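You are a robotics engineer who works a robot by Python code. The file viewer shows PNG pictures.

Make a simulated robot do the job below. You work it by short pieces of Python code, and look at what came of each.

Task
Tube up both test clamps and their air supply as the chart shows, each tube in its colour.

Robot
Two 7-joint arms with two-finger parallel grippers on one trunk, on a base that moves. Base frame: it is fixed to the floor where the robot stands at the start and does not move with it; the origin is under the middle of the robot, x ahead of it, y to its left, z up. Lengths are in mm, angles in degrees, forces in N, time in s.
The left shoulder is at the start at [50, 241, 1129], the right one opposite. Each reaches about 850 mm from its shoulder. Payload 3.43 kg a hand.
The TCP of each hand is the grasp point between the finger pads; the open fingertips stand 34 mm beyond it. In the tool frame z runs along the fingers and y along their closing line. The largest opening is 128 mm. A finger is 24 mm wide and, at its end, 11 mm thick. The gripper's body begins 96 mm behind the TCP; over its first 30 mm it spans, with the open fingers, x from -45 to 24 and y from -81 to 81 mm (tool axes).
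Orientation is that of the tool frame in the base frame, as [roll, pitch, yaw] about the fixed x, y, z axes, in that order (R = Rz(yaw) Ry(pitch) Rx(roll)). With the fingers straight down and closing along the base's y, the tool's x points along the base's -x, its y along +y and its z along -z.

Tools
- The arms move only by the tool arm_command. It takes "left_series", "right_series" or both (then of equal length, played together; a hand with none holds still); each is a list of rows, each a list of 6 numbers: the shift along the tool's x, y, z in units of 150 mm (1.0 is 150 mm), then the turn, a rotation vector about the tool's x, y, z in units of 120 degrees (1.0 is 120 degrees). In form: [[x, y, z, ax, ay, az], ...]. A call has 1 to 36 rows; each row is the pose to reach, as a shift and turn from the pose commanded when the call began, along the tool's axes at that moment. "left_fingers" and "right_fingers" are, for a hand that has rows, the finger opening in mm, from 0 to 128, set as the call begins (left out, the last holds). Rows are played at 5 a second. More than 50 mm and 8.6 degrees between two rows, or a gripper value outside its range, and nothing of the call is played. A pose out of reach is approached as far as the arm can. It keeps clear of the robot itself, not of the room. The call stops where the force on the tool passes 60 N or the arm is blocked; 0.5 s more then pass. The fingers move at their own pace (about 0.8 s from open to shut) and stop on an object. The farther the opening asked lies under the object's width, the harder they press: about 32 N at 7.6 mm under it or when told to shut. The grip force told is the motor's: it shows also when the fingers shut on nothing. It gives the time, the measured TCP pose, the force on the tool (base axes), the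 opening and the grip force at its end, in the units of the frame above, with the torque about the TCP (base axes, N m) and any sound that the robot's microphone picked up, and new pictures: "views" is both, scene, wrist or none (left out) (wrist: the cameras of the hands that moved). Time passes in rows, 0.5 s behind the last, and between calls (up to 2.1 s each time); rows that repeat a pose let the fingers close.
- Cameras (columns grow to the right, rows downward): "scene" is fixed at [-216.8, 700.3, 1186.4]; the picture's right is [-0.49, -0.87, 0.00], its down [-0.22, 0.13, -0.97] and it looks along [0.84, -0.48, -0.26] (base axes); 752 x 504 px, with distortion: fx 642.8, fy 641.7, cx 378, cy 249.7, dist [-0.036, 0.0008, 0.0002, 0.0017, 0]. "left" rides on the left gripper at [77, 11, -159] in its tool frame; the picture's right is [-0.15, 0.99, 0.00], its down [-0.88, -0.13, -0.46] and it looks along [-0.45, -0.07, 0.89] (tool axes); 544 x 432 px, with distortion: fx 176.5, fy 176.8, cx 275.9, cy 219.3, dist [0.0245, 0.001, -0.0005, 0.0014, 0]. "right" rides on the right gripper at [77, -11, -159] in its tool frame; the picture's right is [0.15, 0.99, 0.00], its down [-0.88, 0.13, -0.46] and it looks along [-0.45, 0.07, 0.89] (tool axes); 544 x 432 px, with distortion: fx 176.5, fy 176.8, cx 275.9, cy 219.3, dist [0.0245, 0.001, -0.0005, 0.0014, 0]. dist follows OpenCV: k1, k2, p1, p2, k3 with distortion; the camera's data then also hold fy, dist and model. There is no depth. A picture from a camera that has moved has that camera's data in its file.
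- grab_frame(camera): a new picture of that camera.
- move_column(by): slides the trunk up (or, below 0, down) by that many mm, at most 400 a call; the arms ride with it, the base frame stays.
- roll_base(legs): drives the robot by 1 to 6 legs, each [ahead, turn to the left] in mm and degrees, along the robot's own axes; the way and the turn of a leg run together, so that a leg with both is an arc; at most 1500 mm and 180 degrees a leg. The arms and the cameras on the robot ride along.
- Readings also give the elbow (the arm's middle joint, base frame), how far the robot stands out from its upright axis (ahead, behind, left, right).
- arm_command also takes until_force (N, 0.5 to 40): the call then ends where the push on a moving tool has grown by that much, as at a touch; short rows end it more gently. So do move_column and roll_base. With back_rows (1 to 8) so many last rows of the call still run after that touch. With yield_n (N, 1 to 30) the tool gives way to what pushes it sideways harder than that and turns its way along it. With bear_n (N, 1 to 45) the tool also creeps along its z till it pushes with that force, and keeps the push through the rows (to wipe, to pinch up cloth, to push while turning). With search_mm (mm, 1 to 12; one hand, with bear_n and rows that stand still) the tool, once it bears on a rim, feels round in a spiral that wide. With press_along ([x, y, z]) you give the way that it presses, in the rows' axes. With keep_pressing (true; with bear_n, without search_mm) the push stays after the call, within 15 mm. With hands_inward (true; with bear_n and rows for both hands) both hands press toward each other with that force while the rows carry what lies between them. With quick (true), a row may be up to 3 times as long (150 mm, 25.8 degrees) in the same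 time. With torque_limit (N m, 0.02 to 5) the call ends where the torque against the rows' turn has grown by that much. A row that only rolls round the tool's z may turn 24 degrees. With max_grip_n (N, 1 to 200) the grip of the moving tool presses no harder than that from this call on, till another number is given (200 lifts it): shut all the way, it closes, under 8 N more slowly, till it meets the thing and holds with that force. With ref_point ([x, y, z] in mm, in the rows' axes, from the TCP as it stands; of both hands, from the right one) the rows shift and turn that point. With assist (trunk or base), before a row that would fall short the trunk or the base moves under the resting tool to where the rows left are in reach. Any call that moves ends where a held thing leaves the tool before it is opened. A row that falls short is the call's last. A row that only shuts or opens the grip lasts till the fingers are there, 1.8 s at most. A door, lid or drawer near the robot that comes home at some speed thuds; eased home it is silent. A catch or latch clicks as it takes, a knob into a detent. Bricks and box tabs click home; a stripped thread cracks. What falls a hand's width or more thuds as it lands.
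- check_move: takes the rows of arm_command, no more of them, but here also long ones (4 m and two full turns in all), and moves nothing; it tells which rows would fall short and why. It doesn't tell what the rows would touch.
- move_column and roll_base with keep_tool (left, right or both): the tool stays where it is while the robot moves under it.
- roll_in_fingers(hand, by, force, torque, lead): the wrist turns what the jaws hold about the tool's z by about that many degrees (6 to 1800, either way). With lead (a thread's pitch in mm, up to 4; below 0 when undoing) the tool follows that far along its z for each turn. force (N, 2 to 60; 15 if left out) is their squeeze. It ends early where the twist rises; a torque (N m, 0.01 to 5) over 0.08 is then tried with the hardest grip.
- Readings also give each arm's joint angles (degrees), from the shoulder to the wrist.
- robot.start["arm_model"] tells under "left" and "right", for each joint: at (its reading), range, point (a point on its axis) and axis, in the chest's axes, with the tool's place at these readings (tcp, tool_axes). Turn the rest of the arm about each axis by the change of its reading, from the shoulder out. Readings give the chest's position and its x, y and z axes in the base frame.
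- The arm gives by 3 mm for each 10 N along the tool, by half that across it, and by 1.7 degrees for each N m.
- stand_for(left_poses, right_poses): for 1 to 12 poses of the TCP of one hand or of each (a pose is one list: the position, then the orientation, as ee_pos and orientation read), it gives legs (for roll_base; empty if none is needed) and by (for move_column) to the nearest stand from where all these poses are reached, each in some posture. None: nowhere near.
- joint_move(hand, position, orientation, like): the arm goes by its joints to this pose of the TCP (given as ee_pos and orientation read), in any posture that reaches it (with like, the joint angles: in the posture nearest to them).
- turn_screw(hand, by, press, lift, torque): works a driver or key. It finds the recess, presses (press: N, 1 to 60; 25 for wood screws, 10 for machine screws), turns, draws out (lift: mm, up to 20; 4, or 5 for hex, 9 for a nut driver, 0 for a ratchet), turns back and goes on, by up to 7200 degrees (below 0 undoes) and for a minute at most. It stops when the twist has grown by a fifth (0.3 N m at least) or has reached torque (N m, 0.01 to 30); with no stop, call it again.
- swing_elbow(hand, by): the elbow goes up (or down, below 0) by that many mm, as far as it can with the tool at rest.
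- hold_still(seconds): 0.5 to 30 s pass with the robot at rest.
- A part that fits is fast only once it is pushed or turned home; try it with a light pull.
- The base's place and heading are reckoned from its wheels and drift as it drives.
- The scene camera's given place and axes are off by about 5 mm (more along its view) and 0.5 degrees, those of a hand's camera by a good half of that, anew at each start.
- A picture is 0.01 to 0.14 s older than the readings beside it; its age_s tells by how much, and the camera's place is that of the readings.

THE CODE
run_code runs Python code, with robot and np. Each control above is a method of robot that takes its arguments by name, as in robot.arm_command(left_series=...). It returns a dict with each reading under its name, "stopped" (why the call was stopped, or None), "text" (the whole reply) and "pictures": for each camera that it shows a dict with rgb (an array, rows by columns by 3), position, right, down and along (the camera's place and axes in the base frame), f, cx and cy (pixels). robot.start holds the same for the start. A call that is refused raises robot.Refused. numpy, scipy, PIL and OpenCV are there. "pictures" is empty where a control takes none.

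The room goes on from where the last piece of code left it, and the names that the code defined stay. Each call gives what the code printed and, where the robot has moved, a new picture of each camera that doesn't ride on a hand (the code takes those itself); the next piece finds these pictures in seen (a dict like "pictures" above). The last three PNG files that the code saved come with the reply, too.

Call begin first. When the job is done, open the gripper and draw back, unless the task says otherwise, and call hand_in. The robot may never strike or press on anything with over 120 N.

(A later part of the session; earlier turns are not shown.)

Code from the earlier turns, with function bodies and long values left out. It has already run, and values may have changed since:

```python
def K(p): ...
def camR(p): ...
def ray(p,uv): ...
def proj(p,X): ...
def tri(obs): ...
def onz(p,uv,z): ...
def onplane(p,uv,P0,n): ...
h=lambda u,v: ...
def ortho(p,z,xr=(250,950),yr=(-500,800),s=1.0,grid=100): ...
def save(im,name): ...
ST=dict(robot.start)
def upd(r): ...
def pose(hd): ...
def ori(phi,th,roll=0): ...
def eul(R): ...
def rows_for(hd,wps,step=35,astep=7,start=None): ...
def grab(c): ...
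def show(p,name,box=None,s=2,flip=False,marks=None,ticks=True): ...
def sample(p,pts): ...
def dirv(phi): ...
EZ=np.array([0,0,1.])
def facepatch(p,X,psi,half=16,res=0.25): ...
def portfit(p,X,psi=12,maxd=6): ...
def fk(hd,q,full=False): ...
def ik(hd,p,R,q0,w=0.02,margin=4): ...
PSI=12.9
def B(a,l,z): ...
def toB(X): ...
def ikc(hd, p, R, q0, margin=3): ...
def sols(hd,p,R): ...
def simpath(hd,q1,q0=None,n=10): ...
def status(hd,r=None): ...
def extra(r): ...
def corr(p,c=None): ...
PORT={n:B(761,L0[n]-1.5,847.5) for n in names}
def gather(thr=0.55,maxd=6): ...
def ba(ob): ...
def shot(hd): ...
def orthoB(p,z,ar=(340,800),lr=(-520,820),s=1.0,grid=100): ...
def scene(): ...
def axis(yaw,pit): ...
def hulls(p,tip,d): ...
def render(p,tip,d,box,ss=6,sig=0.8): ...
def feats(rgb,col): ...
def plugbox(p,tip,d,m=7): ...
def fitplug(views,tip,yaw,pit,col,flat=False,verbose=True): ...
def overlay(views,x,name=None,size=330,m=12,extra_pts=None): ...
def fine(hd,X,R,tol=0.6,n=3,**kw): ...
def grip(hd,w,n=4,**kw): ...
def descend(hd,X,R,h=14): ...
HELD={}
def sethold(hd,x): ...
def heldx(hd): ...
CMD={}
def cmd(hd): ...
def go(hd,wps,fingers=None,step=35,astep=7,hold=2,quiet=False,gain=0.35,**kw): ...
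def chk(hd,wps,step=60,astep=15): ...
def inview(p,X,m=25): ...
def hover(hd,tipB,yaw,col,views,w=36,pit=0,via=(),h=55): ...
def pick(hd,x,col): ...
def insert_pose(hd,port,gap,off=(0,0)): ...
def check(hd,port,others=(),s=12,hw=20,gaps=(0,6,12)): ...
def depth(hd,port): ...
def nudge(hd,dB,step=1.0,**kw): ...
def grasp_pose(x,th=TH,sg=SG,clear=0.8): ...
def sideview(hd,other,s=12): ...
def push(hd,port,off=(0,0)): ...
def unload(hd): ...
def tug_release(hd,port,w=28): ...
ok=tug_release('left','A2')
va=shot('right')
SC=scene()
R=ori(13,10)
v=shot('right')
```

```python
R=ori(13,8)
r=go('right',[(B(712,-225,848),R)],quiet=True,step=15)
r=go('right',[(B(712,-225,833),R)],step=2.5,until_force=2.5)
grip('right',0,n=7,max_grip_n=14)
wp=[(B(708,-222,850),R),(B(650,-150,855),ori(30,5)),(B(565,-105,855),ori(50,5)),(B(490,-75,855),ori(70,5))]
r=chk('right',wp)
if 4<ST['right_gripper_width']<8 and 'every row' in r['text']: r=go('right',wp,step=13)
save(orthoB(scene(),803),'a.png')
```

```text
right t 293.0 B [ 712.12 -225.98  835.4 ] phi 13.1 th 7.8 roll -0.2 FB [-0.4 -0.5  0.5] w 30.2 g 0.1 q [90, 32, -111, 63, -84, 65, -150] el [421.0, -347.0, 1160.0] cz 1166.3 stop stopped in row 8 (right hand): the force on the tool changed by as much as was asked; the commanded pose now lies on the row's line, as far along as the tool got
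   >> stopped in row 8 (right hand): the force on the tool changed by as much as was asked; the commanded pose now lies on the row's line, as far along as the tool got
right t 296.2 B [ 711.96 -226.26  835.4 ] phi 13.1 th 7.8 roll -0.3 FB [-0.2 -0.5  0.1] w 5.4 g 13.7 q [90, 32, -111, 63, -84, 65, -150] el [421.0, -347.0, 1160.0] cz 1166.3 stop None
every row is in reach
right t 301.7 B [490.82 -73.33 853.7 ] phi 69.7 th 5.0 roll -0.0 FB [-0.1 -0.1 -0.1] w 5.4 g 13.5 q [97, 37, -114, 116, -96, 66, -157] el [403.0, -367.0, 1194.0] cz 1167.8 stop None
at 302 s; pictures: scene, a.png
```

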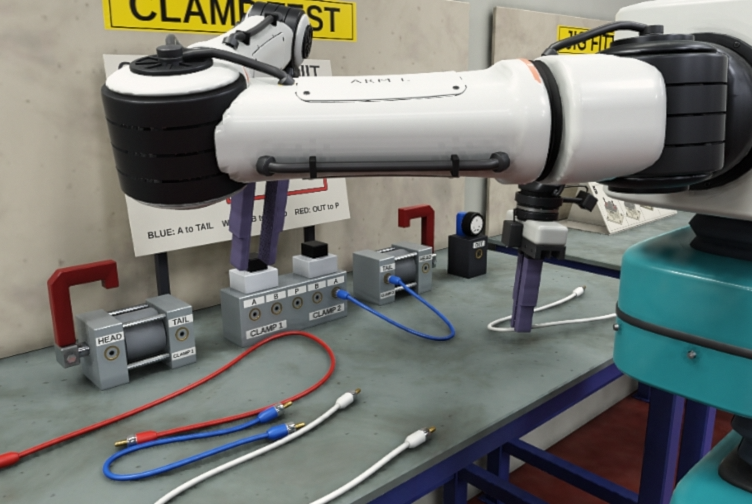

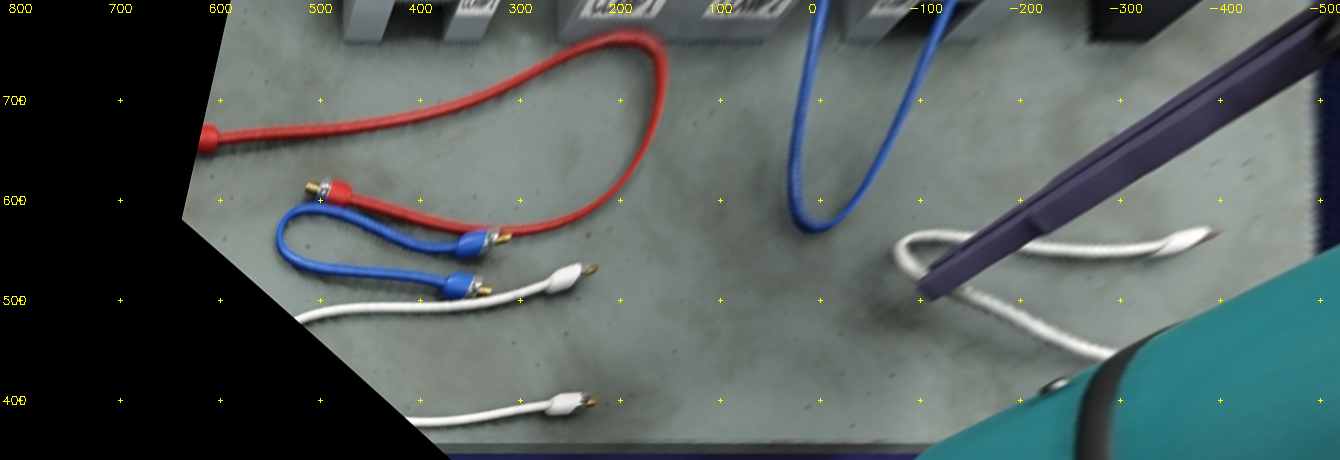

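```python
R=ori(80,5)
r=go('right',[(B(440,0,852),R)],step=13)
r=go('right',[(B(440,0,836.5),R)],step=4,until_force=3)
grip('right',30)
r=go('right',[(B(440,0,900),R),(B(520,-150,950),ori(10,10)),(B(520,-240,930),ori(-50,15))],fingers=40,max_grip_n=200)
va=shot('right'); SC=scene(); save(np.vstack([orthoB(SC,803),orthoB(va,807,ar=(340,700))]),'a.png')
```

```text
right t 303.6 B [439.95   0.19 851.5 ] phi 80.2 th 5.2 roll -0.1 FB [-0.1 -1.2  0.2] w 5.4 g 13.5 q [95, 24, -111, 119, -98, 67, -151] el [438.0, -302.0, 1184.0] cz 1167.8 stop None
right t 305.3 B [440.98  -0.67 838.4 ] phi 80.2 th 5.2 roll -0.1 FB [0.5 0.3 0.5] w 5.4 g 13.8 q [93, 24, -112, 118, -100, 66, -151] el [440.0, -300.0, 1177.0] cz 1167.8 stop None
right t 307.1 B [440.88  -0.64 838.7 ] phi 80.2 th 4.9 roll 0.0 FB [-1.1  0.8 -0.1] w 29.7 g 0.5 q [93, 23, -112, 118, -100, 66, -151] el [440.0, -300.0, 1177.0] cz 1167.8 stop None
right t 312.4 B [ 519.21 -240.07  930.  ] phi -50.2 th 15.0 roll 0.1 FB [ 0.5  0.1 -0.1] w 39.8 g 0.1 q [110, 54, -115, 119, -96, 86, -53] el [334.0, -432.0, 1221.0] cz 1163.0 stop None
   >> heard: thud, thud
at 312 s; pictures: scene, a.png
```

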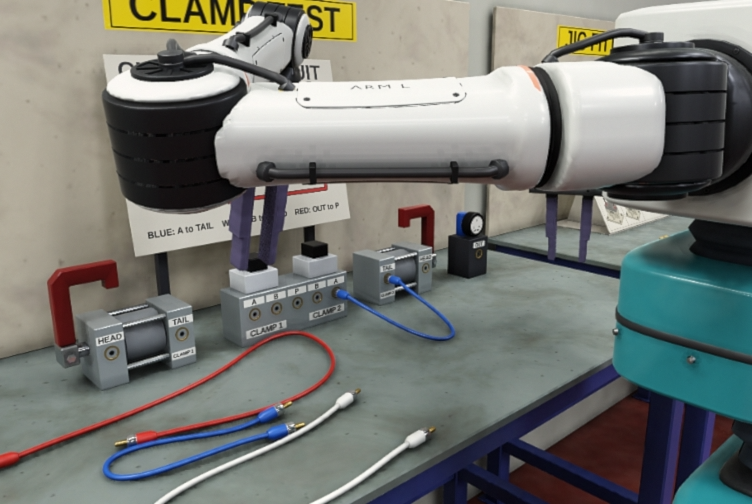

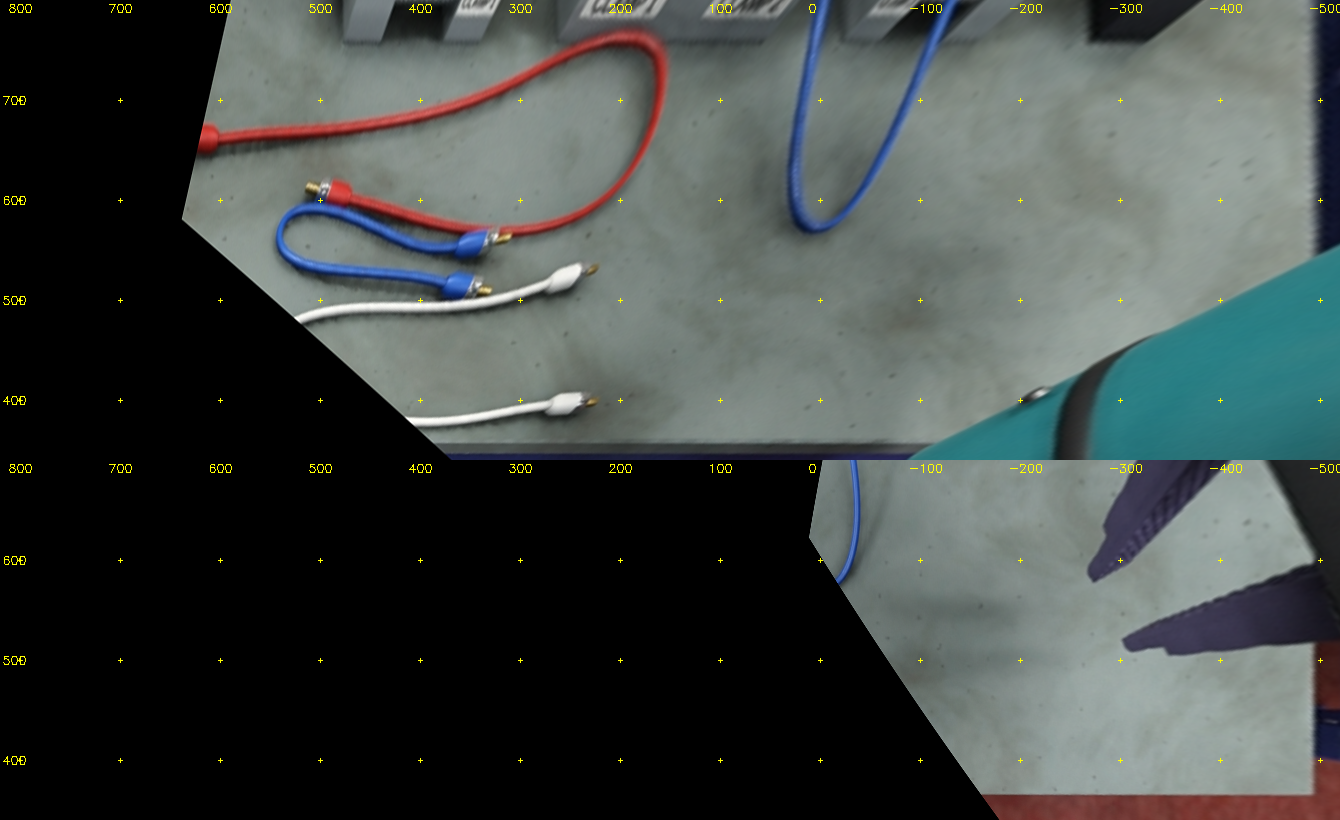

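```python
wp=[(B(440,-290,950),ori(-20,5)),(B(370,-290,950),ori(13,-8))]
r=chk('right',wp)
if 'every row' in r['text']: r=go('right',wp,fingers=128)
vf=shot('right'); show(vf,'a.png',box=(0,0,544,290),s=2.5)
```

```text
every row is in reach
right t 315.2 B [ 368.67 -289.51  950.3 ] phi 13.0 th -7.9 roll -0.3 FB [-0.1  0.3 -0.1] w 127.8 g 0.1 q [114, 86, -110, 135, -81, 96, -131] el [191.0, -499.0, 1174.0] cz 1168.0 stop None
at 315 s; pictures: scene, a.png
```

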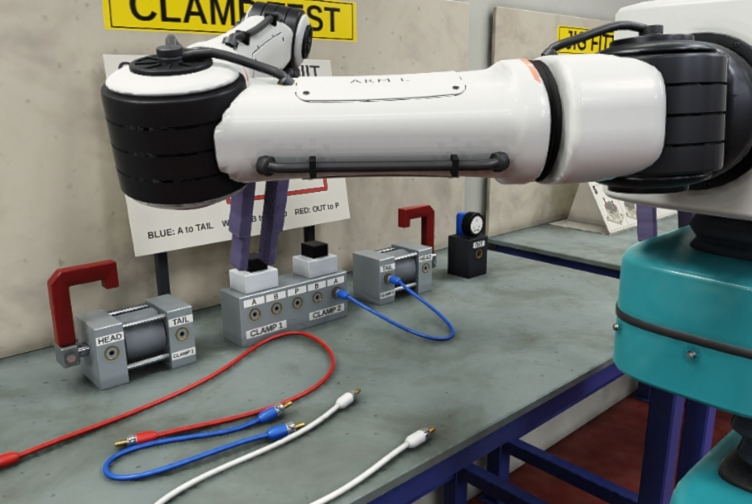

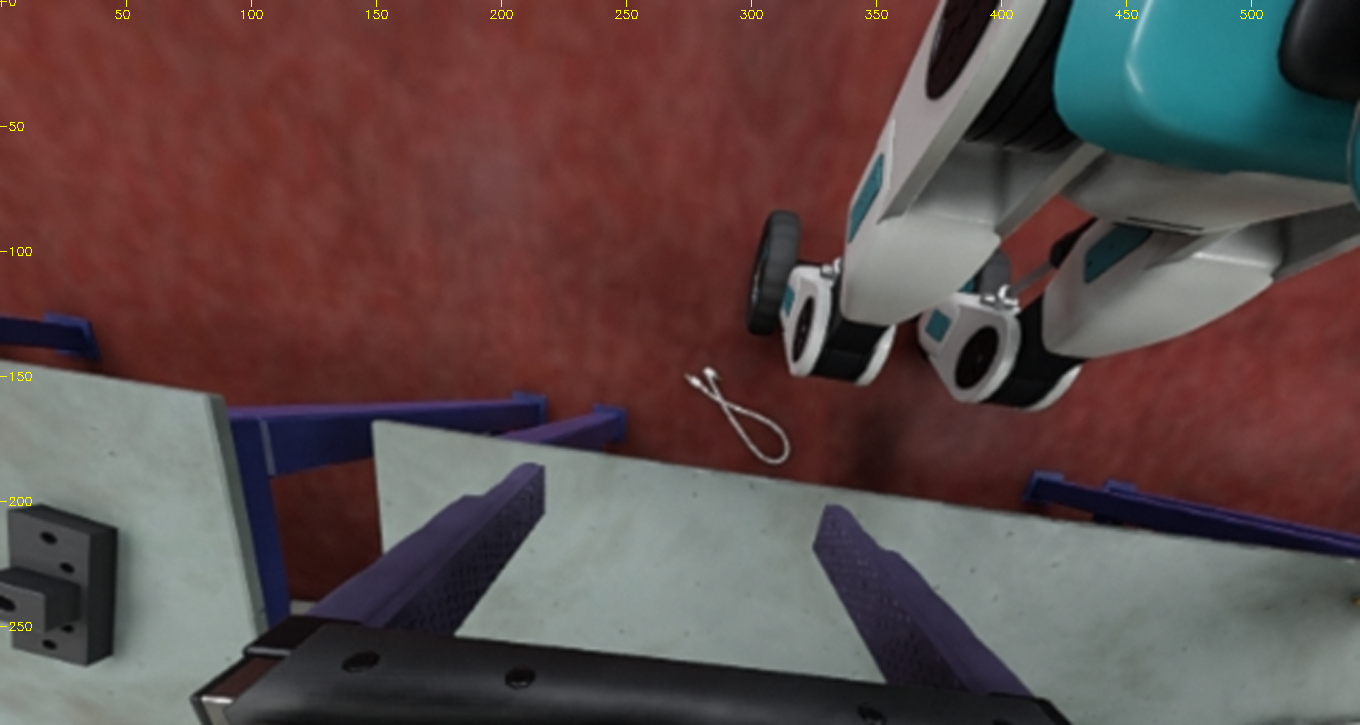

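```python
g=lambda u,v:(u/2.5-.3,v/2.5-.3)
for n,uv in dict(plugA=(692,380),plugB=(710,373),cross=(725,405),apex=(780,461),mid1=(786,440),mid2=(755,450),leg1=(610,425),leg2=(528,408),leg3=(1045,487),wheelfront=(762,333),wheelback=(785,213)).items():
    print(n,toB(onz(vf,g(*uv),3 if 'wheel' not in n else 100)).round())
print(ST['trunk travel left (down, up)'],ST['robot x, y, heading'],toB(ST['chest position']),ST['stands out'])
for X,o in [(B(400,-120,36),ori(13,0)),(B(400,-120,36),ori(-77,0)),(B(400,-120,36),ori(13,20)),(B(280,-240,36),ori(13,0))]:
    for hd in ('right','left'):
        r=robot.stand_for(**{hd+'_poses':[list(map(float,X))+eul(o)]}); print(hd,r if r is None else r.get('text',r))
```

```text
plugA [ 280. -277.    3.]
plugB [ 259. -237.    3.]
cross [ 324. -190.    3.]
apex [435. -30.   3.]
mid1 [383. -26.   3.]
mid2 [418. -98.   3.]
leg1 [ 410. -459.    3.]
leg2 [ 400. -654.    3.]
leg3 [407. 652.   3.]
wheelfront [ 173. -147.  100.]
wheelback [ -34. -146.  100.]
[-338.0, 63.0] [84.2, 64.8, 12.7] [  98.84   48.15 1168.  ] [518.0, 280.0, 559.0, 612.0]
right legs: None
by: None
left legs: None
by: None
right legs: None
by: None
left legs: None
by: None
right legs: None
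by: None
left legs: None
by: None
right legs: None
by: None
left legs: None
by: None
at 315 s; pictures: scene
```

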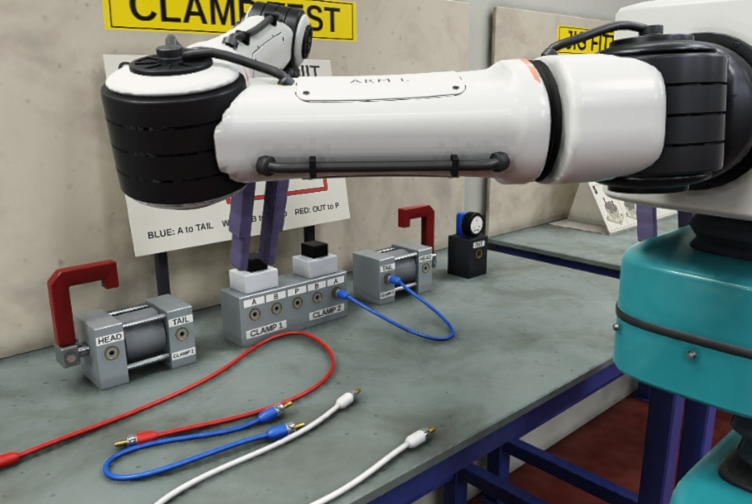

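```python
for z in (36,60,100,150,250):
    for (a,l) in ((270,-260),(100,-320),(-300,-320)):
        out=[]
        for o in (ori(13,0),ori(103,0),ori(-77,0),ori(-167,0)):
            r=robot.stand_for(right_poses=[list(map(float,B(a,l,z)))+eul(o)]); out.append((r['legs'],r['by']))
        print(z,a,l,out)
```

```text
36 270 -260 [(None, None), (None, None), (None, None), (None, None)]
36 100 -320 [(None, None), (None, None), (None, None), (None, None)]
36 -300 -320 [(None, None), (None, None), (None, None), (None, None)]
60 270 -260 [(None, None), ([[0.0, 15.0]], -300.0), (None, None), ([[0.0, 56.3], [-270.4, 0.0], [0.0, 3.7]], -300.0)]
60 100 -320 [(None, None), (None, None), (None, None), ([[0.0, 36.9], [-375.0, 0.0], [0.0, 23.1]], -300.0)]
60 -300 -320 [(None, None), (None, None), (None, None), (None, None)]
100 270 -260 [([[0.0, 45.0], [106.1, 0.0], [0.0, -45.0]], -300.0), ([], -300.0), ([[0.0, 45.0], [106.1, 0.0], [0.0, -45.0]], -300.0), ([[0.0, 45.0], [106.1, 0.0], [0.0, -45.0]], -300.0)]
100 100 -320 [([], -300.0), ([], -300.0), ([[-150.0, 0.0]], -300.0), ([], -300.0)]
100 -300 -320 [([[-375.0, 0.0]], -300.0), ([[0.0, 18.4], [-237.2, 0.0], [0.0, -48.4]], -300.0), ([[-300.0, 0.0], [0.0, -15.0]], -300.0), ([[-375.0, 0.0]], -300.0)]
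150 270 -260 [([[0.0, 45.0], [106.1, 0.0], [0.0, -45.0]], -300.0), ([], -300.0), ([[0.0, 45.0], [106.1, 0.0], [0.0, -45.0]], -300.0), ([[0.0, 45.0], [106.1, 0.0], [0.0, -45.0]], -300.0)]
150 100 -320 [([], -300.0), ([], -300.0), ([[-150.0, 0.0]], -300.0), ([], -300.0)]
150 -300 -320 [([[-375.0, 0.0]], -300.0), ([[0.0, 18.4], [-237.2, 0.0], [0.0, -48.4]], -300.0), ([[-300.0, 0.0], [0.0, -15.0]], -300.0), ([[-375.0, 0.0]], -300.0)]
250 270 -260 [([[-75.0, 0.0]], -300.0), ([], -300.0), ([[-75.0, 0.0]], -300.0), ([[-75.0, 0.0]], -300.0)]
250 100 -320 [([], -300.0), ([], -300.0), ([], -300.0), ([], -300.0)]
250 -300 -320 [([[0.0, 26.6], [-167.7, 0.0], [0.0, -26.6]], -300.0), ([[0.0, 26.6], [-167.7, 0.0], [0.0, -26.6]], -300.0), ([[0.0, 26.6], [-167.7, 0.0], [0.0, -26.6]], -300.0), ([[0.0, 26.6], [-167.7, 0.0], [0.0, -26.6]], -300.0)]
at 315 s; pictures: scene
```

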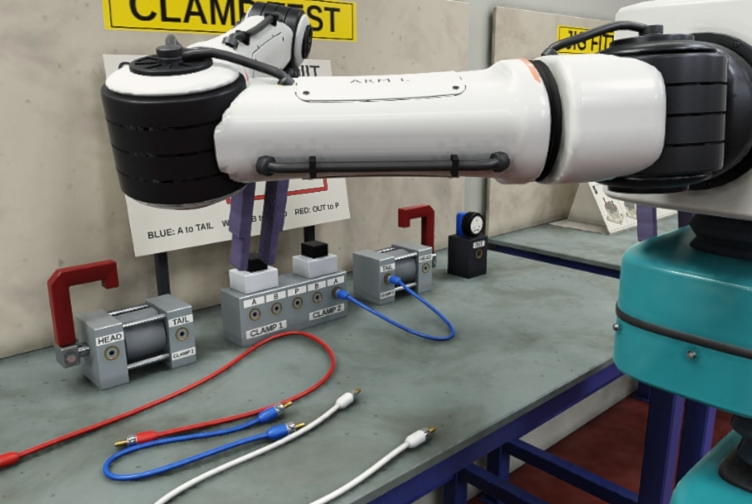

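```python
def with_chest(z,fn):
    c=list(ST['chest position']); ST['chest position']=[c[0],c[1],z]
    try: return fn()
    finally: ST['chest position']=c
def lowsols(X,R):
    out=[]
    for q0 in ([0,15,0,40,0,20,0],[10,25,-60,40,-90,20,0],[10,25,-60,40,-120,20,-120],[10,25,-60,40,-120,20,120],[10,25,-60,40,60,-20,0],[0,15,-20,40,0,-20,100]):
        q,e=ikc('right',X,R,q0)
        if e<1.5 and not any(np.abs(q-o[0]).max()<10 for o in out): out.append((q,toB(fk('right',q,True)[2][3])))
    return out
for ph,th in ((-104,0),(-104,12),(76,0),(76,-12)):
    for q,el in with_chest(832,lambda:lowsols(B(285,-268,36),ori(ph,th))): print(ph,th,q.round(),el.round())
```

```text
-104 0 [ -8.  10.  -5.  44.  15. -36. 110.] [ 126. -244.  526.]
-104 0 [  12.   29.  -86.   43. -137.   21.  -18.] [ 209. -325.  557.]
-104 12 [ -4.   3.  -0.  39. -11. -42. 126.] [ 149. -210.  522.]
-104 12 [  20.   22. -103.   39. -135.   32.   -5.] [ 245. -291.  553.]
76 0 [  3.  26. -58.  44.  36. -27. -36.] [ 171. -313.  546.]
76 0 [  28.   24. -130.   43. -140.   10. -156.] [ 270. -307.  570.]
76 0 [   0.   24.  -50.   43. -147.   29.  139.] [ 160. -306.  543.]
76 -12 [  5.  19. -57.  39.  21. -40. -25.] [ 186. -280.  536.]
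76 -12 [  31.   16. -141.   39. -114.   22. -169.] [ 288. -265.  564.]
76 -12 [  10.   21.  -72.   39. -151.   38.  162.] [ 204. -289.  542.]
at 315 s; pictures: none, as the robot has not moved
```

```python
wp=[(B(580,380,1120),ori(13,35)),(B(560,400,1300),ori(13,60))]
r=chk('left',wp)
if 'every row' in r['text']: r=go('left',wp)
wp=[(B(330,-370,950),ori(-30,0)),(B(200,-500,900),ori(-77,0))]
r=chk('right',wp)
if 'every row' in r['text']: r=go('right',wp,fingers=40)
v=shot('right'); show(v,'a.png',box=(0,0,544,290),s=2)
```

```text
every row is in reach
left t 317.9 B [ 557.23  398.05 1301.2 ] phi 13.1 th 59.7 roll 0.1 FB [ 0.6 -0.4 -0.4] w 27.9 g 0.2 q [106, 74, -50, 120, 78, -94, 42] el [245.0, 582.0, 1207.0] cz 1166.9 stop None
every row is in reach
right t 321.1 B [ 198.79 -500.    901.1 ] phi -77.0 th 0.0 roll -0.2 FB [ 0.4  0.3 -0.1] w 39.4 g 0.1 q [99, 142, -98, 126, -98, 92, -106] el [-83.0, -395.0, 1128.0] cz 1168.7 stop None
at 321 s; pictures: scene, a.png
```

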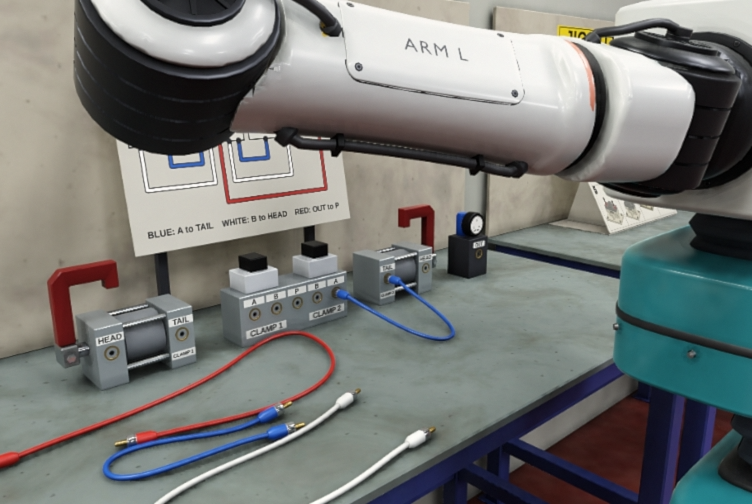

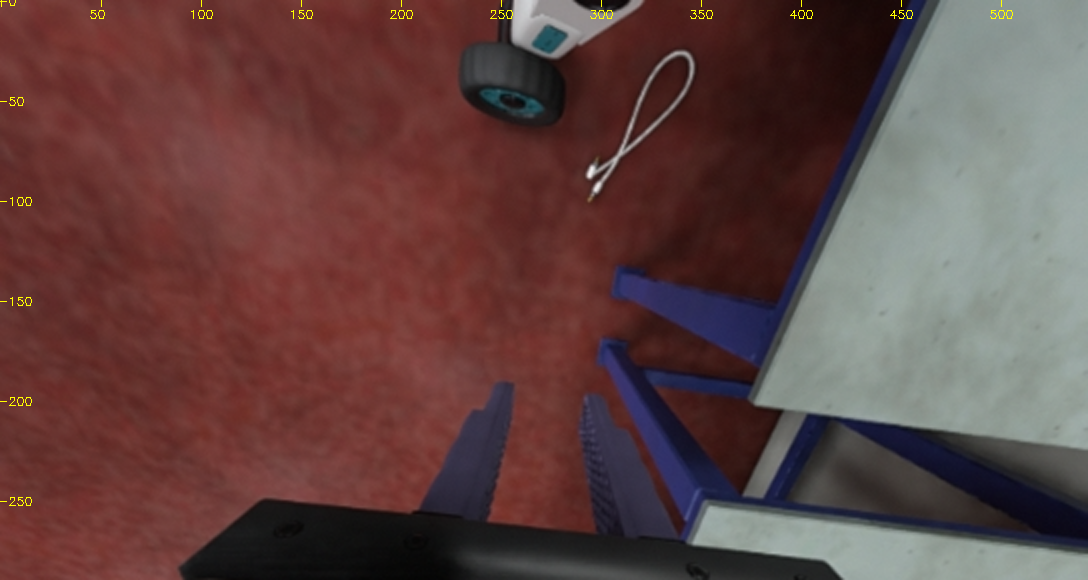

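```python
XH=B(215,-340,440); RH=ori(-104,10)
qH,e=ik('right',XH,RH,[10,45,-95,70,-125,35,-20],w=0.05); print(qH.round(),e); simpath('right',qH)
r=chk('right',[(B(200,-450,700),ori(-90,5)),(XH,RH)])
```

```text
[   7.   48.  -85.   73. -156.   37.    2.] 0.08470320442276554
0.0 tip [ 198. -501.  867.] wrist [ 199. -500. 1137.] elbow [ -83. -397. 1128.]
0.1 tip [ 215. -559.  868.] wrist [ 237. -516. 1134.] elbow [ -50. -433. 1166.]
0.2 tip [ 244. -604.  862.] wrist [ 279. -525. 1118.] elbow [  -6. -462. 1191.]
0.3 tip [ 280. -634.  842.] wrist [ 319. -526. 1087.] elbow [  44. -484. 1201.]
0.4 tip [ 318. -646.  807.] wrist [ 352. -519. 1042.] elbow [  94. -498. 1195.]
0.5 tip [ 350. -640.  754.] wrist [ 375. -503.  985.] elbow [ 140. -504. 1173.]
0.6 tip [ 368. -614.  687.] wrist [ 383. -479.  920.] elbow [ 177. -501. 1137.]
0.7 tip [ 366. -570.  611.] wrist [ 373. -446.  850.] elbow [ 200. -490. 1092.]
0.8 tip [ 339. -509.  533.] wrist [ 345. -405.  782.] elbow [ 208. -471. 1042.]
0.9 tip [ 287. -433.  462.] wrist [ 297. -358.  721.] elbow [ 200. -444.  992.]
1.0 tip [ 212. -345.  407.] wrist [ 234. -304.  672.] elbow [ 176. -410.  948.]
every row is in reach
at 321 s; pictures: scene
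```

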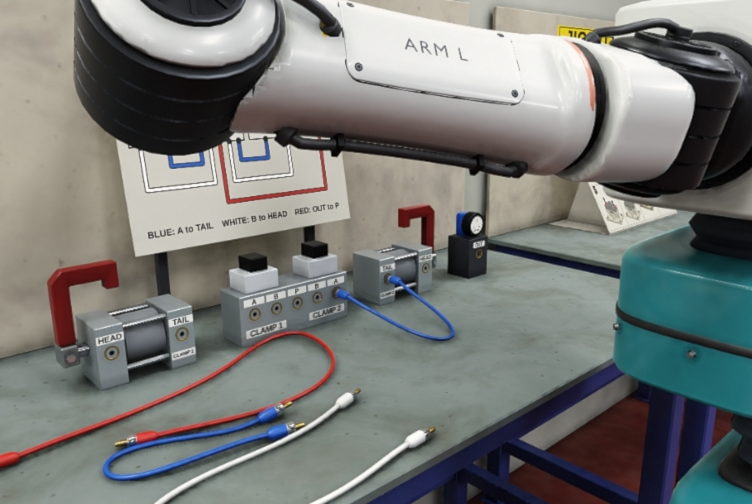

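```python
r=go('right',[(B(200,-450,700),ori(-85,3))],step=25,until_force=10)
if not r['stopped'] and toB(ST['right_elbow'])[0]<230:
    r=go('right',[(B(200,-380,480),ori(-95,5))],step=25,until_force=10)
v=shot('right'); show(v,'a.png',box=(0,0,544,290),s=2)
```

```text
right t 329.9 B [ 200.77 -447.93  699.6 ] phi -84.9 th 3.1 roll -0.1 FB [ 0.5 -0.7 -0.1] w 39.4 g 0.0 q [94, 125, -143, 121, -127, 51, -71] el [-22.0, -454.0, 1136.0] cz 1165.3 stop None
right t 339.7 B [ 200.15 -379.87  481.1 ] phi -95.1 th 5.3 roll 0.1 FB [-0.2  0.1 -0.1] w 39.4 g 0.1 q [17, 60, -104, 84, -164, 28, 10] el [192.0, -453.0, 1000.0] cz 1164.9 stop None
at 340 s; pictures: scene, a.png
```

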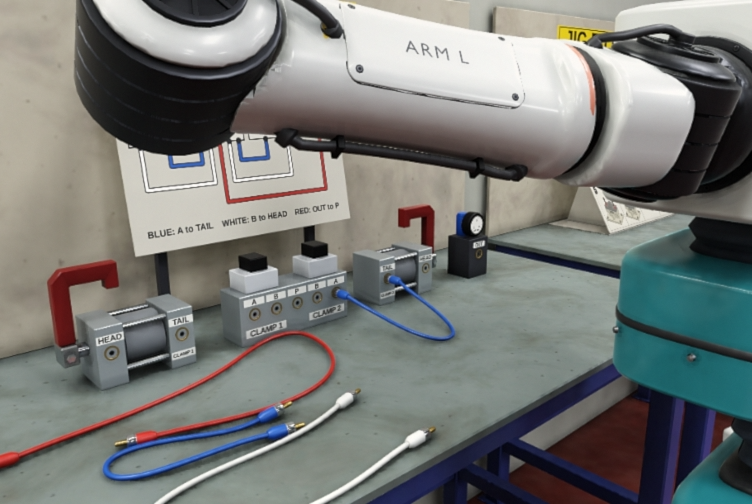

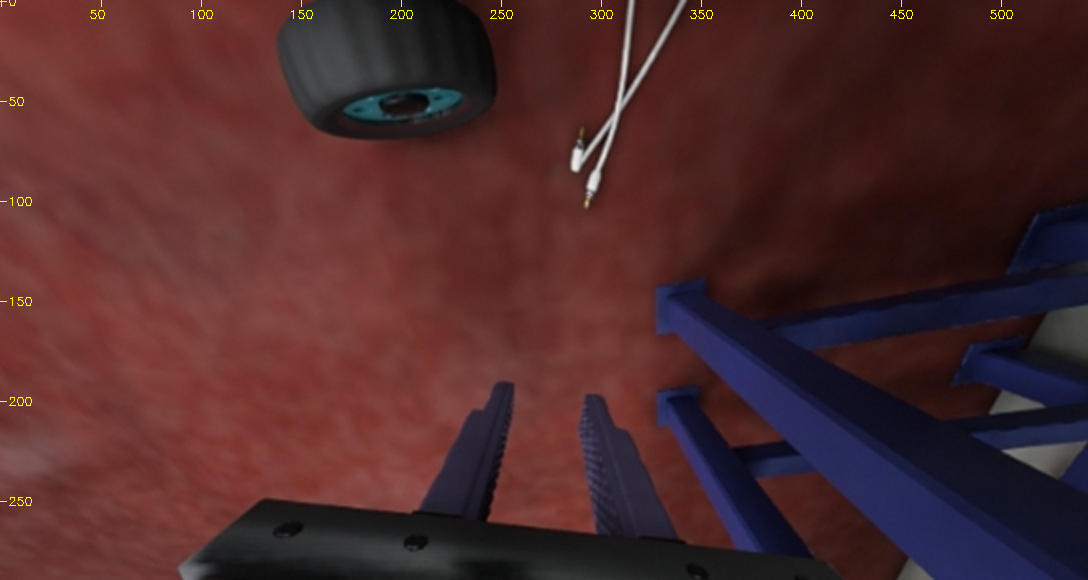

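```python
def column(by,**kw):
    r=upd(robot.move_column(by=by,**kw)); CMD.clear(); status('left'); status('right'); extra(r); print(ST['trunk travel left (down, up)'],ST['stands out'],toB(ST['chest position'])); return r
r=column(-170)
```

```text
left t 342.3 B [ 556.17  397.47 1131.2 ] phi 13.2 th 60.0 roll 0.1 FB [ 0.   0.  -0.6] w 27.9 g 0.1 q [107, 74, -52, 120, 79, -93, 42] el [241.0, 582.0, 1042.0] cz 999.9 stop None
right t 342.3 B [ 199.09 -379.11  312.3 ] phi -95.1 th 5.3 roll 0.1 FB [-0.5  0.   0.2] w 39.4 g 0.0 q [16, 60, -102, 82, -164, 27, 9] el [189.0, -452.0, 833.0] cz 999.9 stop None
[-168.0, 233.0] [492.0, 280.0, 604.0, 561.0] [ 99.2   47.45 999.9 ]
at 342 s; pictures: scene
```

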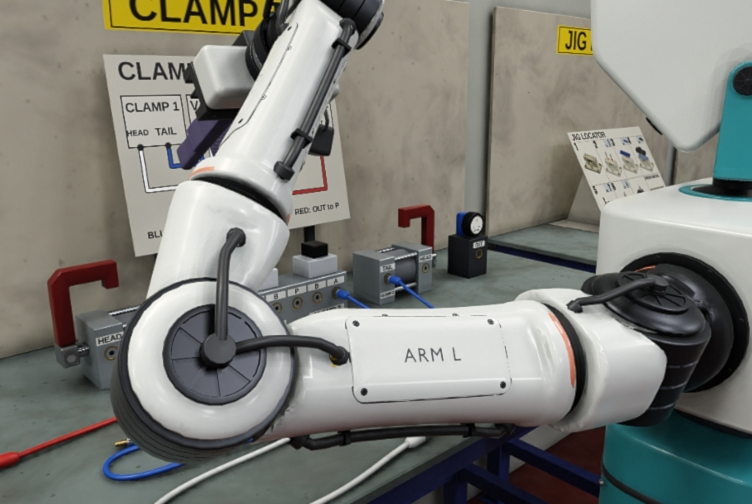

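```python
r=column(-166)
vf1=shot('right'); show(vf1,'a.png',box=(0,0,544,290),s=2)
save(orthoB(vf1,7,(200,380),(-360,-150),3,20),'b.png')
```

```text
left t 344.9 B [556.06 399.65 964.7 ] phi 13.2 th 60.0 roll 0.1 FB [-0.9 -1.1  0.1] w 27.9 g 0.0 q [107, 74, -51, 120, 79, -93, 42] el [244.0, 583.0, 872.0] cz 832.7 stop None
right t 344.9 B [ 200.86 -379.42  146.7 ] phi -95.1 th 5.3 roll 0.1 FB [ 0.  -0.4 -0.2] w 39.4 g 0.2 q [16, 60, -102, 83, -164, 27, 9] el [188.0, -451.0, 665.0] cz 832.7 stop None
[-2.0, 399.0] [492.0, 280.0, 604.0, 561.0] [ 98.67  46.96 832.7 ]
at 345 s; pictures: scene, a.png, b.png
```

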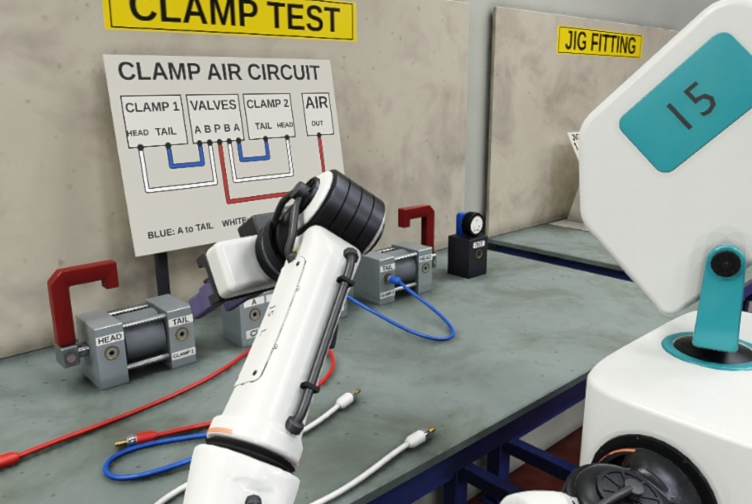

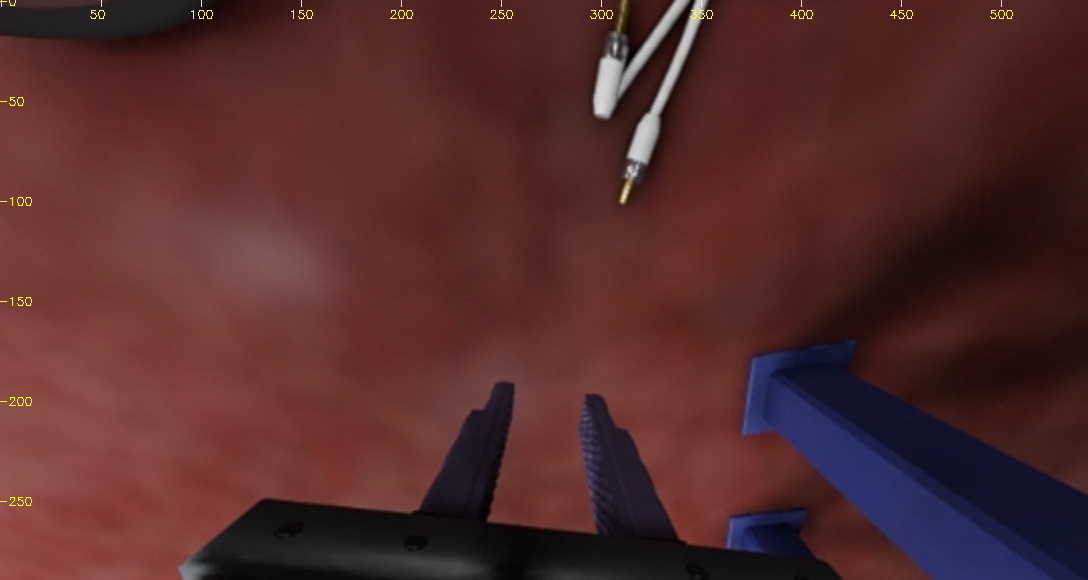

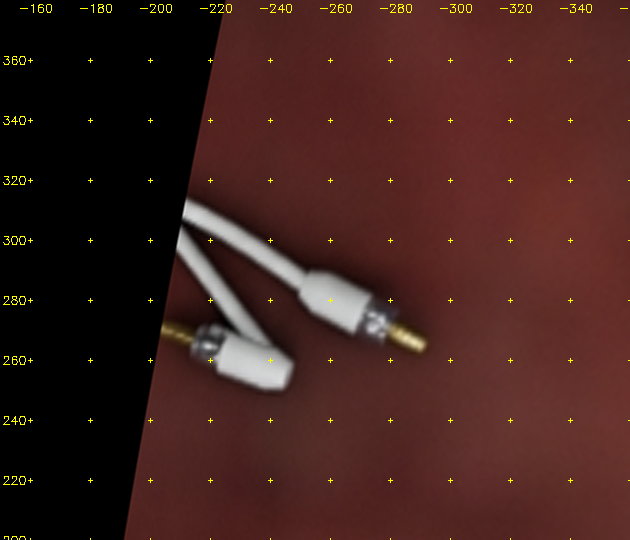

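```python
def feats(rgb,col):
    f=rgb.astype('f4'); R,G,Bc=f[...,0],f[...,1],f[...,2]
    brass=np.clip(np.minimum(R,G*1.15)-Bc-6,0,45)/45
    if col=='red': body=np.clip(R-G-10,0,80)/80
    elif col=='blue': body=np.clip(Bc-G-12,0,65)/65
    else:
        W=np.minimum(R,Bc); body=np.clip((W-np.median(W))/(np.percentile(W,97)-np.median(W))*1.3-0.15,0,1)*(1-brass)
    return brass,body
ZT=0.0
x=fitplug([vf1],B(264.5,-292,7.2),-106,0,'white',flat=True)
X,R=grasp_pose(x,th=12); print(toB(X))
r=chk('right',[(X+55*EZ,R),(X,R)],step=25,astep=6)
```

```text
white tipB [ 264.13 -291.69    7.2 ] yaw -104.6 pitch -0.0 z of body 7.2
[ 280.85 -259.56   36.55]
right hand would fall short: row 6, 7, 8, 9, 10 (row 6: the arm would meet the robot's body; short by 6.0 mm and 0.0 degrees; no clear posture reaches the last pose from here; with assist the robot looks for a place from which the rows are in reach)
at 345 s; pictures: scene
```

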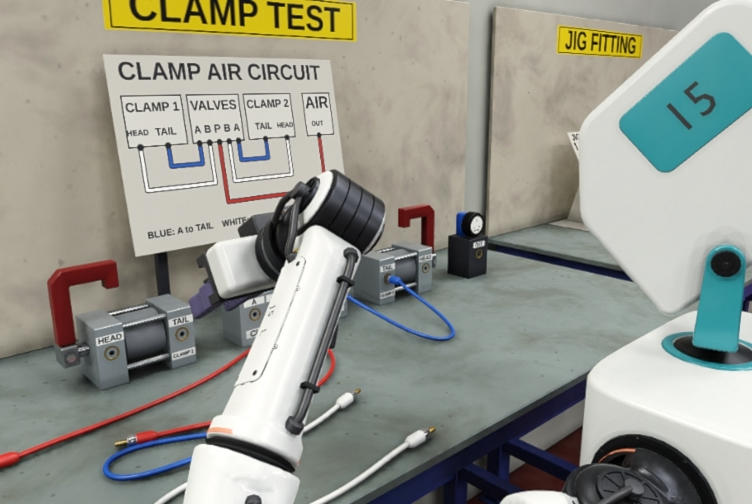

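```python
def floorpose(ph,th,roll=0):
    R=ori(ph,th,roll); G=x[:3]-29*axis(x[3],0)
    low=min((R@np.array([s*12,t*20,0]))[2] for s in(-1,1) for t in (-1,1)); up=(G[2]+low-0.8)/(-R[2,2])
    return G-(34-up)*R[:,2],R
for ph,th in ((-104.6,4),(-104.6,-3),(-104.6,-10),(-104.6,-17)):
    X,R=floorpose(ph,th); print(ph,th,end=': '); r=chk('right',[(X+45*EZ,R),(X,R)],step=25,astep=6)
for ph,th in ((75.4,0),(75.4,8),(75.4,-8)):
    X,R=floorpose(ph,th); p0=cmd('right')[0]
    for mid in (-10,-190):
        print(ph,th,mid,end=': '); r=chk('right',[(p0,ori(mid,0)),(p0,ori(ph,0)),(X+45*EZ,R),(X,R)],step=25,astep=12)
```

```text
-104.6 4: every row is in reach
-104.6 -3: every row is in reach
-104.6 -10: every row is in reach
-104.6 -17: every row is in reach
75.4 0 -10: every row is in reach
75.4 0 -190: every row is in reach
75.4 8 -10: every row is in reach
75.4 8 -190: every row is in reach
75.4 -8 -10: right hand would fall short: row 23, 24, 25 (row 23: the arm would meet the robot's body; short by 8.0 mm and 0.0 degrees; no clear posture reaches the last pose from here; with assist the robot looks for a place from which the rows are in reach)
75.4 -8 -190: right hand would fall short: row 23, 24, 25 (row 23: the arm would meet the robot's body; short by 8.0 mm and 0.0 degrees; no clear posture reaches the last pose from here; with assist the robot looks for a place from which the rows are in reach)
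at 345 s; pictures: scene
```

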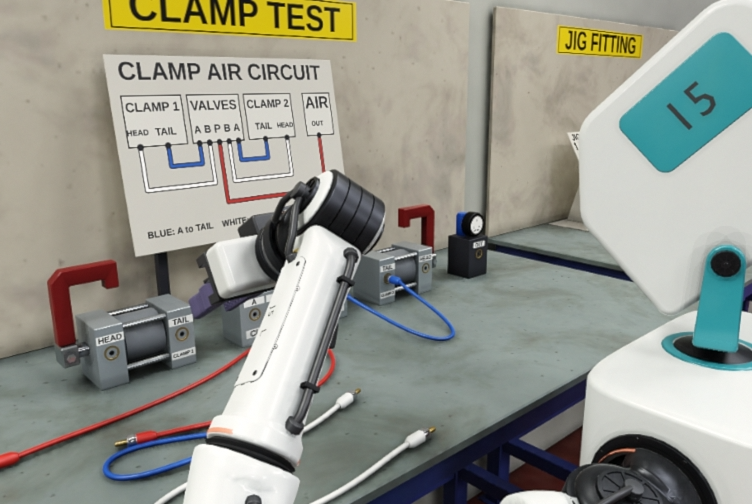

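```python
X,R=floorpose(-104.6,1)
r=go('right',[(X+45*EZ,R)],fingers=24,step=15,astep=3,until_force=8)
v=shot('right'); vs=[v,vf1]; x=fitplug(vs,x[:3],x[3],0,'white'); overlay(vs,x,'a.png',m=25)
```

```text
right t 351.9 B [ 278.06 -267.22   78.8 ] phi -104.3 th 0.8 roll -0.1 FB [0.  0.5 0.9] w 23.8 g 0.0 q [20, 39, -101, 65, -149, 27, 7] el [230.0, -375.0, 591.0] cz 830.5 stop None
white tipB [ 263.4  -291.81   12.15] yaw -105.1 pitch 4.8 z of body 9.6
at 352 s; pictures: scene, a.png
```

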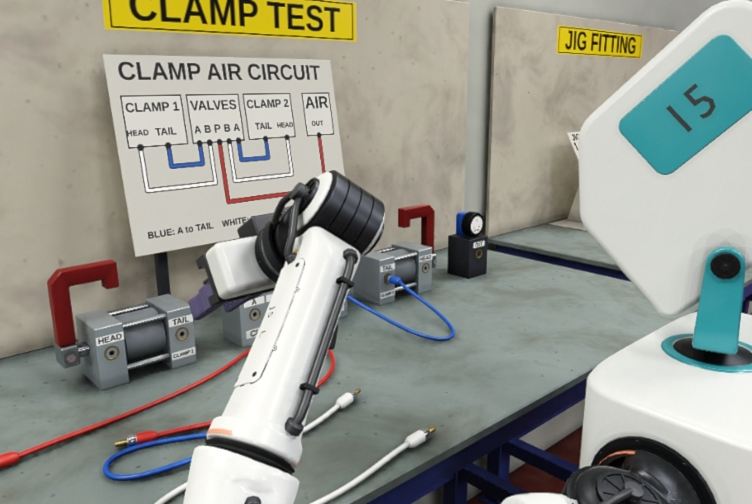

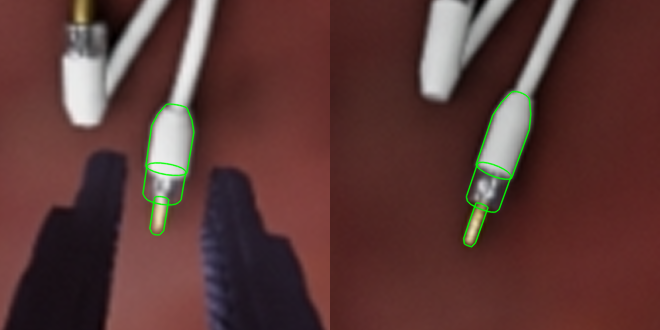

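```python
x[2]=7.2; X,R=floorpose(x[3],1)
r=go('right',[(X+12*EZ,R)],step=12,quiet=True,until_force=5)
r=go('right',[(X-1*EZ,R)],step=3,until_force=3)
grip('right',0,max_grip_n=200)
p,R=cmd('right'); r=go('right',[(p+B(-5,-10,80),R)],step=12)
v=shot('right'); show(v,'a.png',box=(150,60,400,270),s=3)
```

```text
right t 355.0 B [ 276.67 -267.01   43.4 ] phi -105.3 th 0.7 roll -0.2 FB [-0.2  0.3 -1. ] w 23.8 g 0.0 q [18, 31, -102, 49, -141, 20, 2] el [230.0, -336.0, 566.0] cz 830.5 stop stopped in row 3 (right hand): the force on the tool changed by as much as was asked; the commanded pose now lies on the row's line, as far along as the tool got
   >> stopped in row 3 (right hand): the force on the tool changed by as much as was asked; the commanded pose now lies on the row's line, as far along as the tool got
right t 356.4 B [ 277.76 -264.49   46.5 ] phi -105.3 th 0.7 roll -0.2 FB [-0.1 -0.1 17.1] w 0.0 g 25.7 q [19, 32, -102, 51, -142, 21, 3] el [230.0, -343.0, 570.0] cz 830.6 stop None
right t 358.3 B [ 270.14 -274.03  124.1 ] phi -105.3 th 0.7 roll -0.2 FB [-0.3 -0.   0.5] w 0.0 g 24.9 q [19, 48, -97, 80, -153, 34, 10] el [216.0, -412.0, 621.0] cz 830.5 stop None
at 358 s; pictures: scene, a.png
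```

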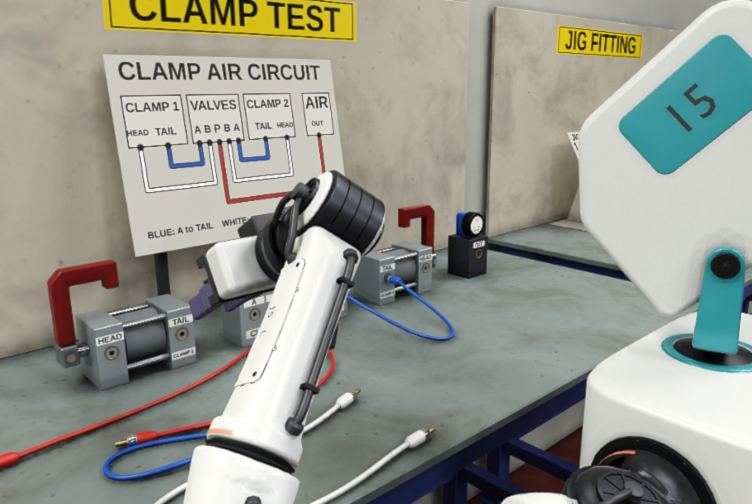

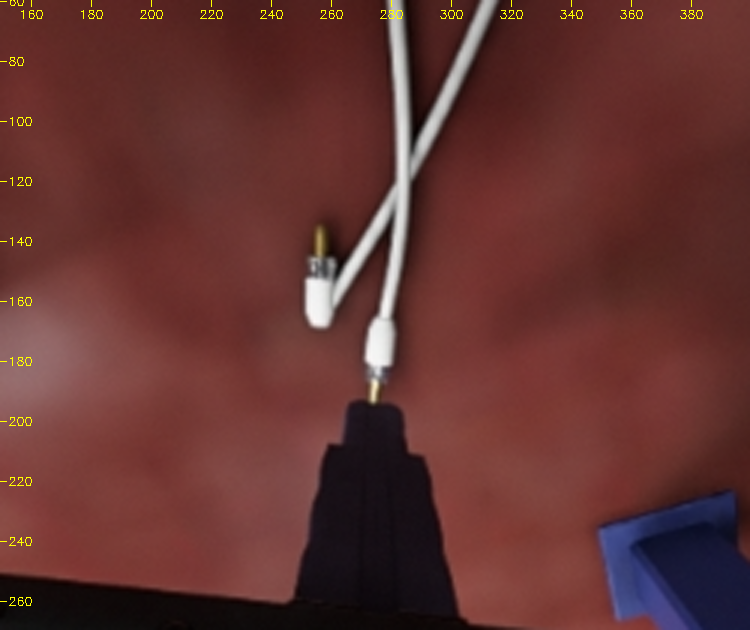

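```python
X,R=floorpose(x[3],1)
r=go('right',[(X+35*EZ,R)],fingers=24,step=12,hold=4)
v2=shot('right'); x=fitplug([v2,v],x[:3],x[3],0,'white'); a=overlay([v2,v],x,m=25)
x[2]=7.2; X,R=floorpose(x[3],1); X=X+2*axis(x[3],0)
r=go('right',[(X+14*EZ,R)],step=12,quiet=True)
r=go('right',[(X-1*EZ,R)],step=2,until_force=5)
v3=shot('right'); b=overlay([v3],x,m=25); save(np.hstack([a,b]),'a.png')
```

```text
right t 360.2 B [ 276.9  -265.11   70.3 ] phi -104.9 th 1.3 roll 0.1 FB [ 0.3 -0.8 -0.3] w 24.0 g 0.1 q [19, 37, -100, 61, -148, 27, 7] el [230.0, -364.0, 584.0] cz 830.6 stop None
white tipB [ 266.22 -287.82   26.96] yaw -105.0 pitch 33.6 z of body 9.8
right t 363.3 B [ 279.49 -263.24   34.4 ] phi -105.0 th 1.3 roll 0.2 FB [ 0.1 -0.7  2. ] w 23.7 g 0.0 q [18, 28, -103, 44, -139, 19, -1] el [230.0, -321.0, 561.0] cz 830.6 stop None
at 363 s; pictures: scene, a.png
```

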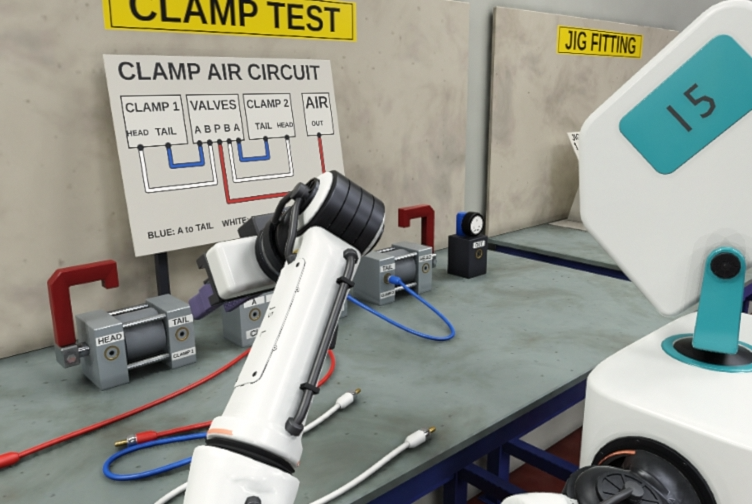

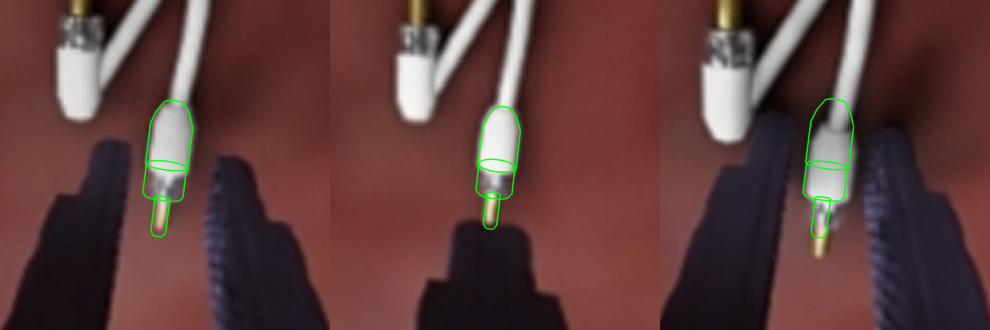

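```python
p,R=cmd('right'); r=go('right',[(p+0.8*EZ+3*axis(x[3],0),R)],quiet=True)
grip('right',0,max_grip_n=200)
if 10<ST['right_gripper_width']<16:
    p,R=cmd('right'); r=go('right',[(p+B(0,-5,30),R),(B(225,-350,150),ori(-100,0))],step=12)
v=shot('right'); show(v,'a.png',box=(150,0,450,270),s=2.5)
```

```text
right t 365.5 B [ 277.62 -266.91   36.6 ] phi -104.9 th 1.3 roll 0.1 FB [-0.6 -0.5 -0.9] w 12.8 g 32.4 q [18, 28, -102, 45, -139, 19, -1] el [232.0, -324.0, 561.0] cz 830.6 stop None
right t 368.8 B [ 222.97 -350.53  149.  ] phi -100.1 th -0.1 roll -0.0 FB [-0.5  0.6 -0.2] w 12.8 g 32.2 q [15, 60, -98, 84, -160, 25, 8] el [188.0, -453.0, 666.0] cz 830.8 stop None
at 369 s; pictures: scene, a.png
```

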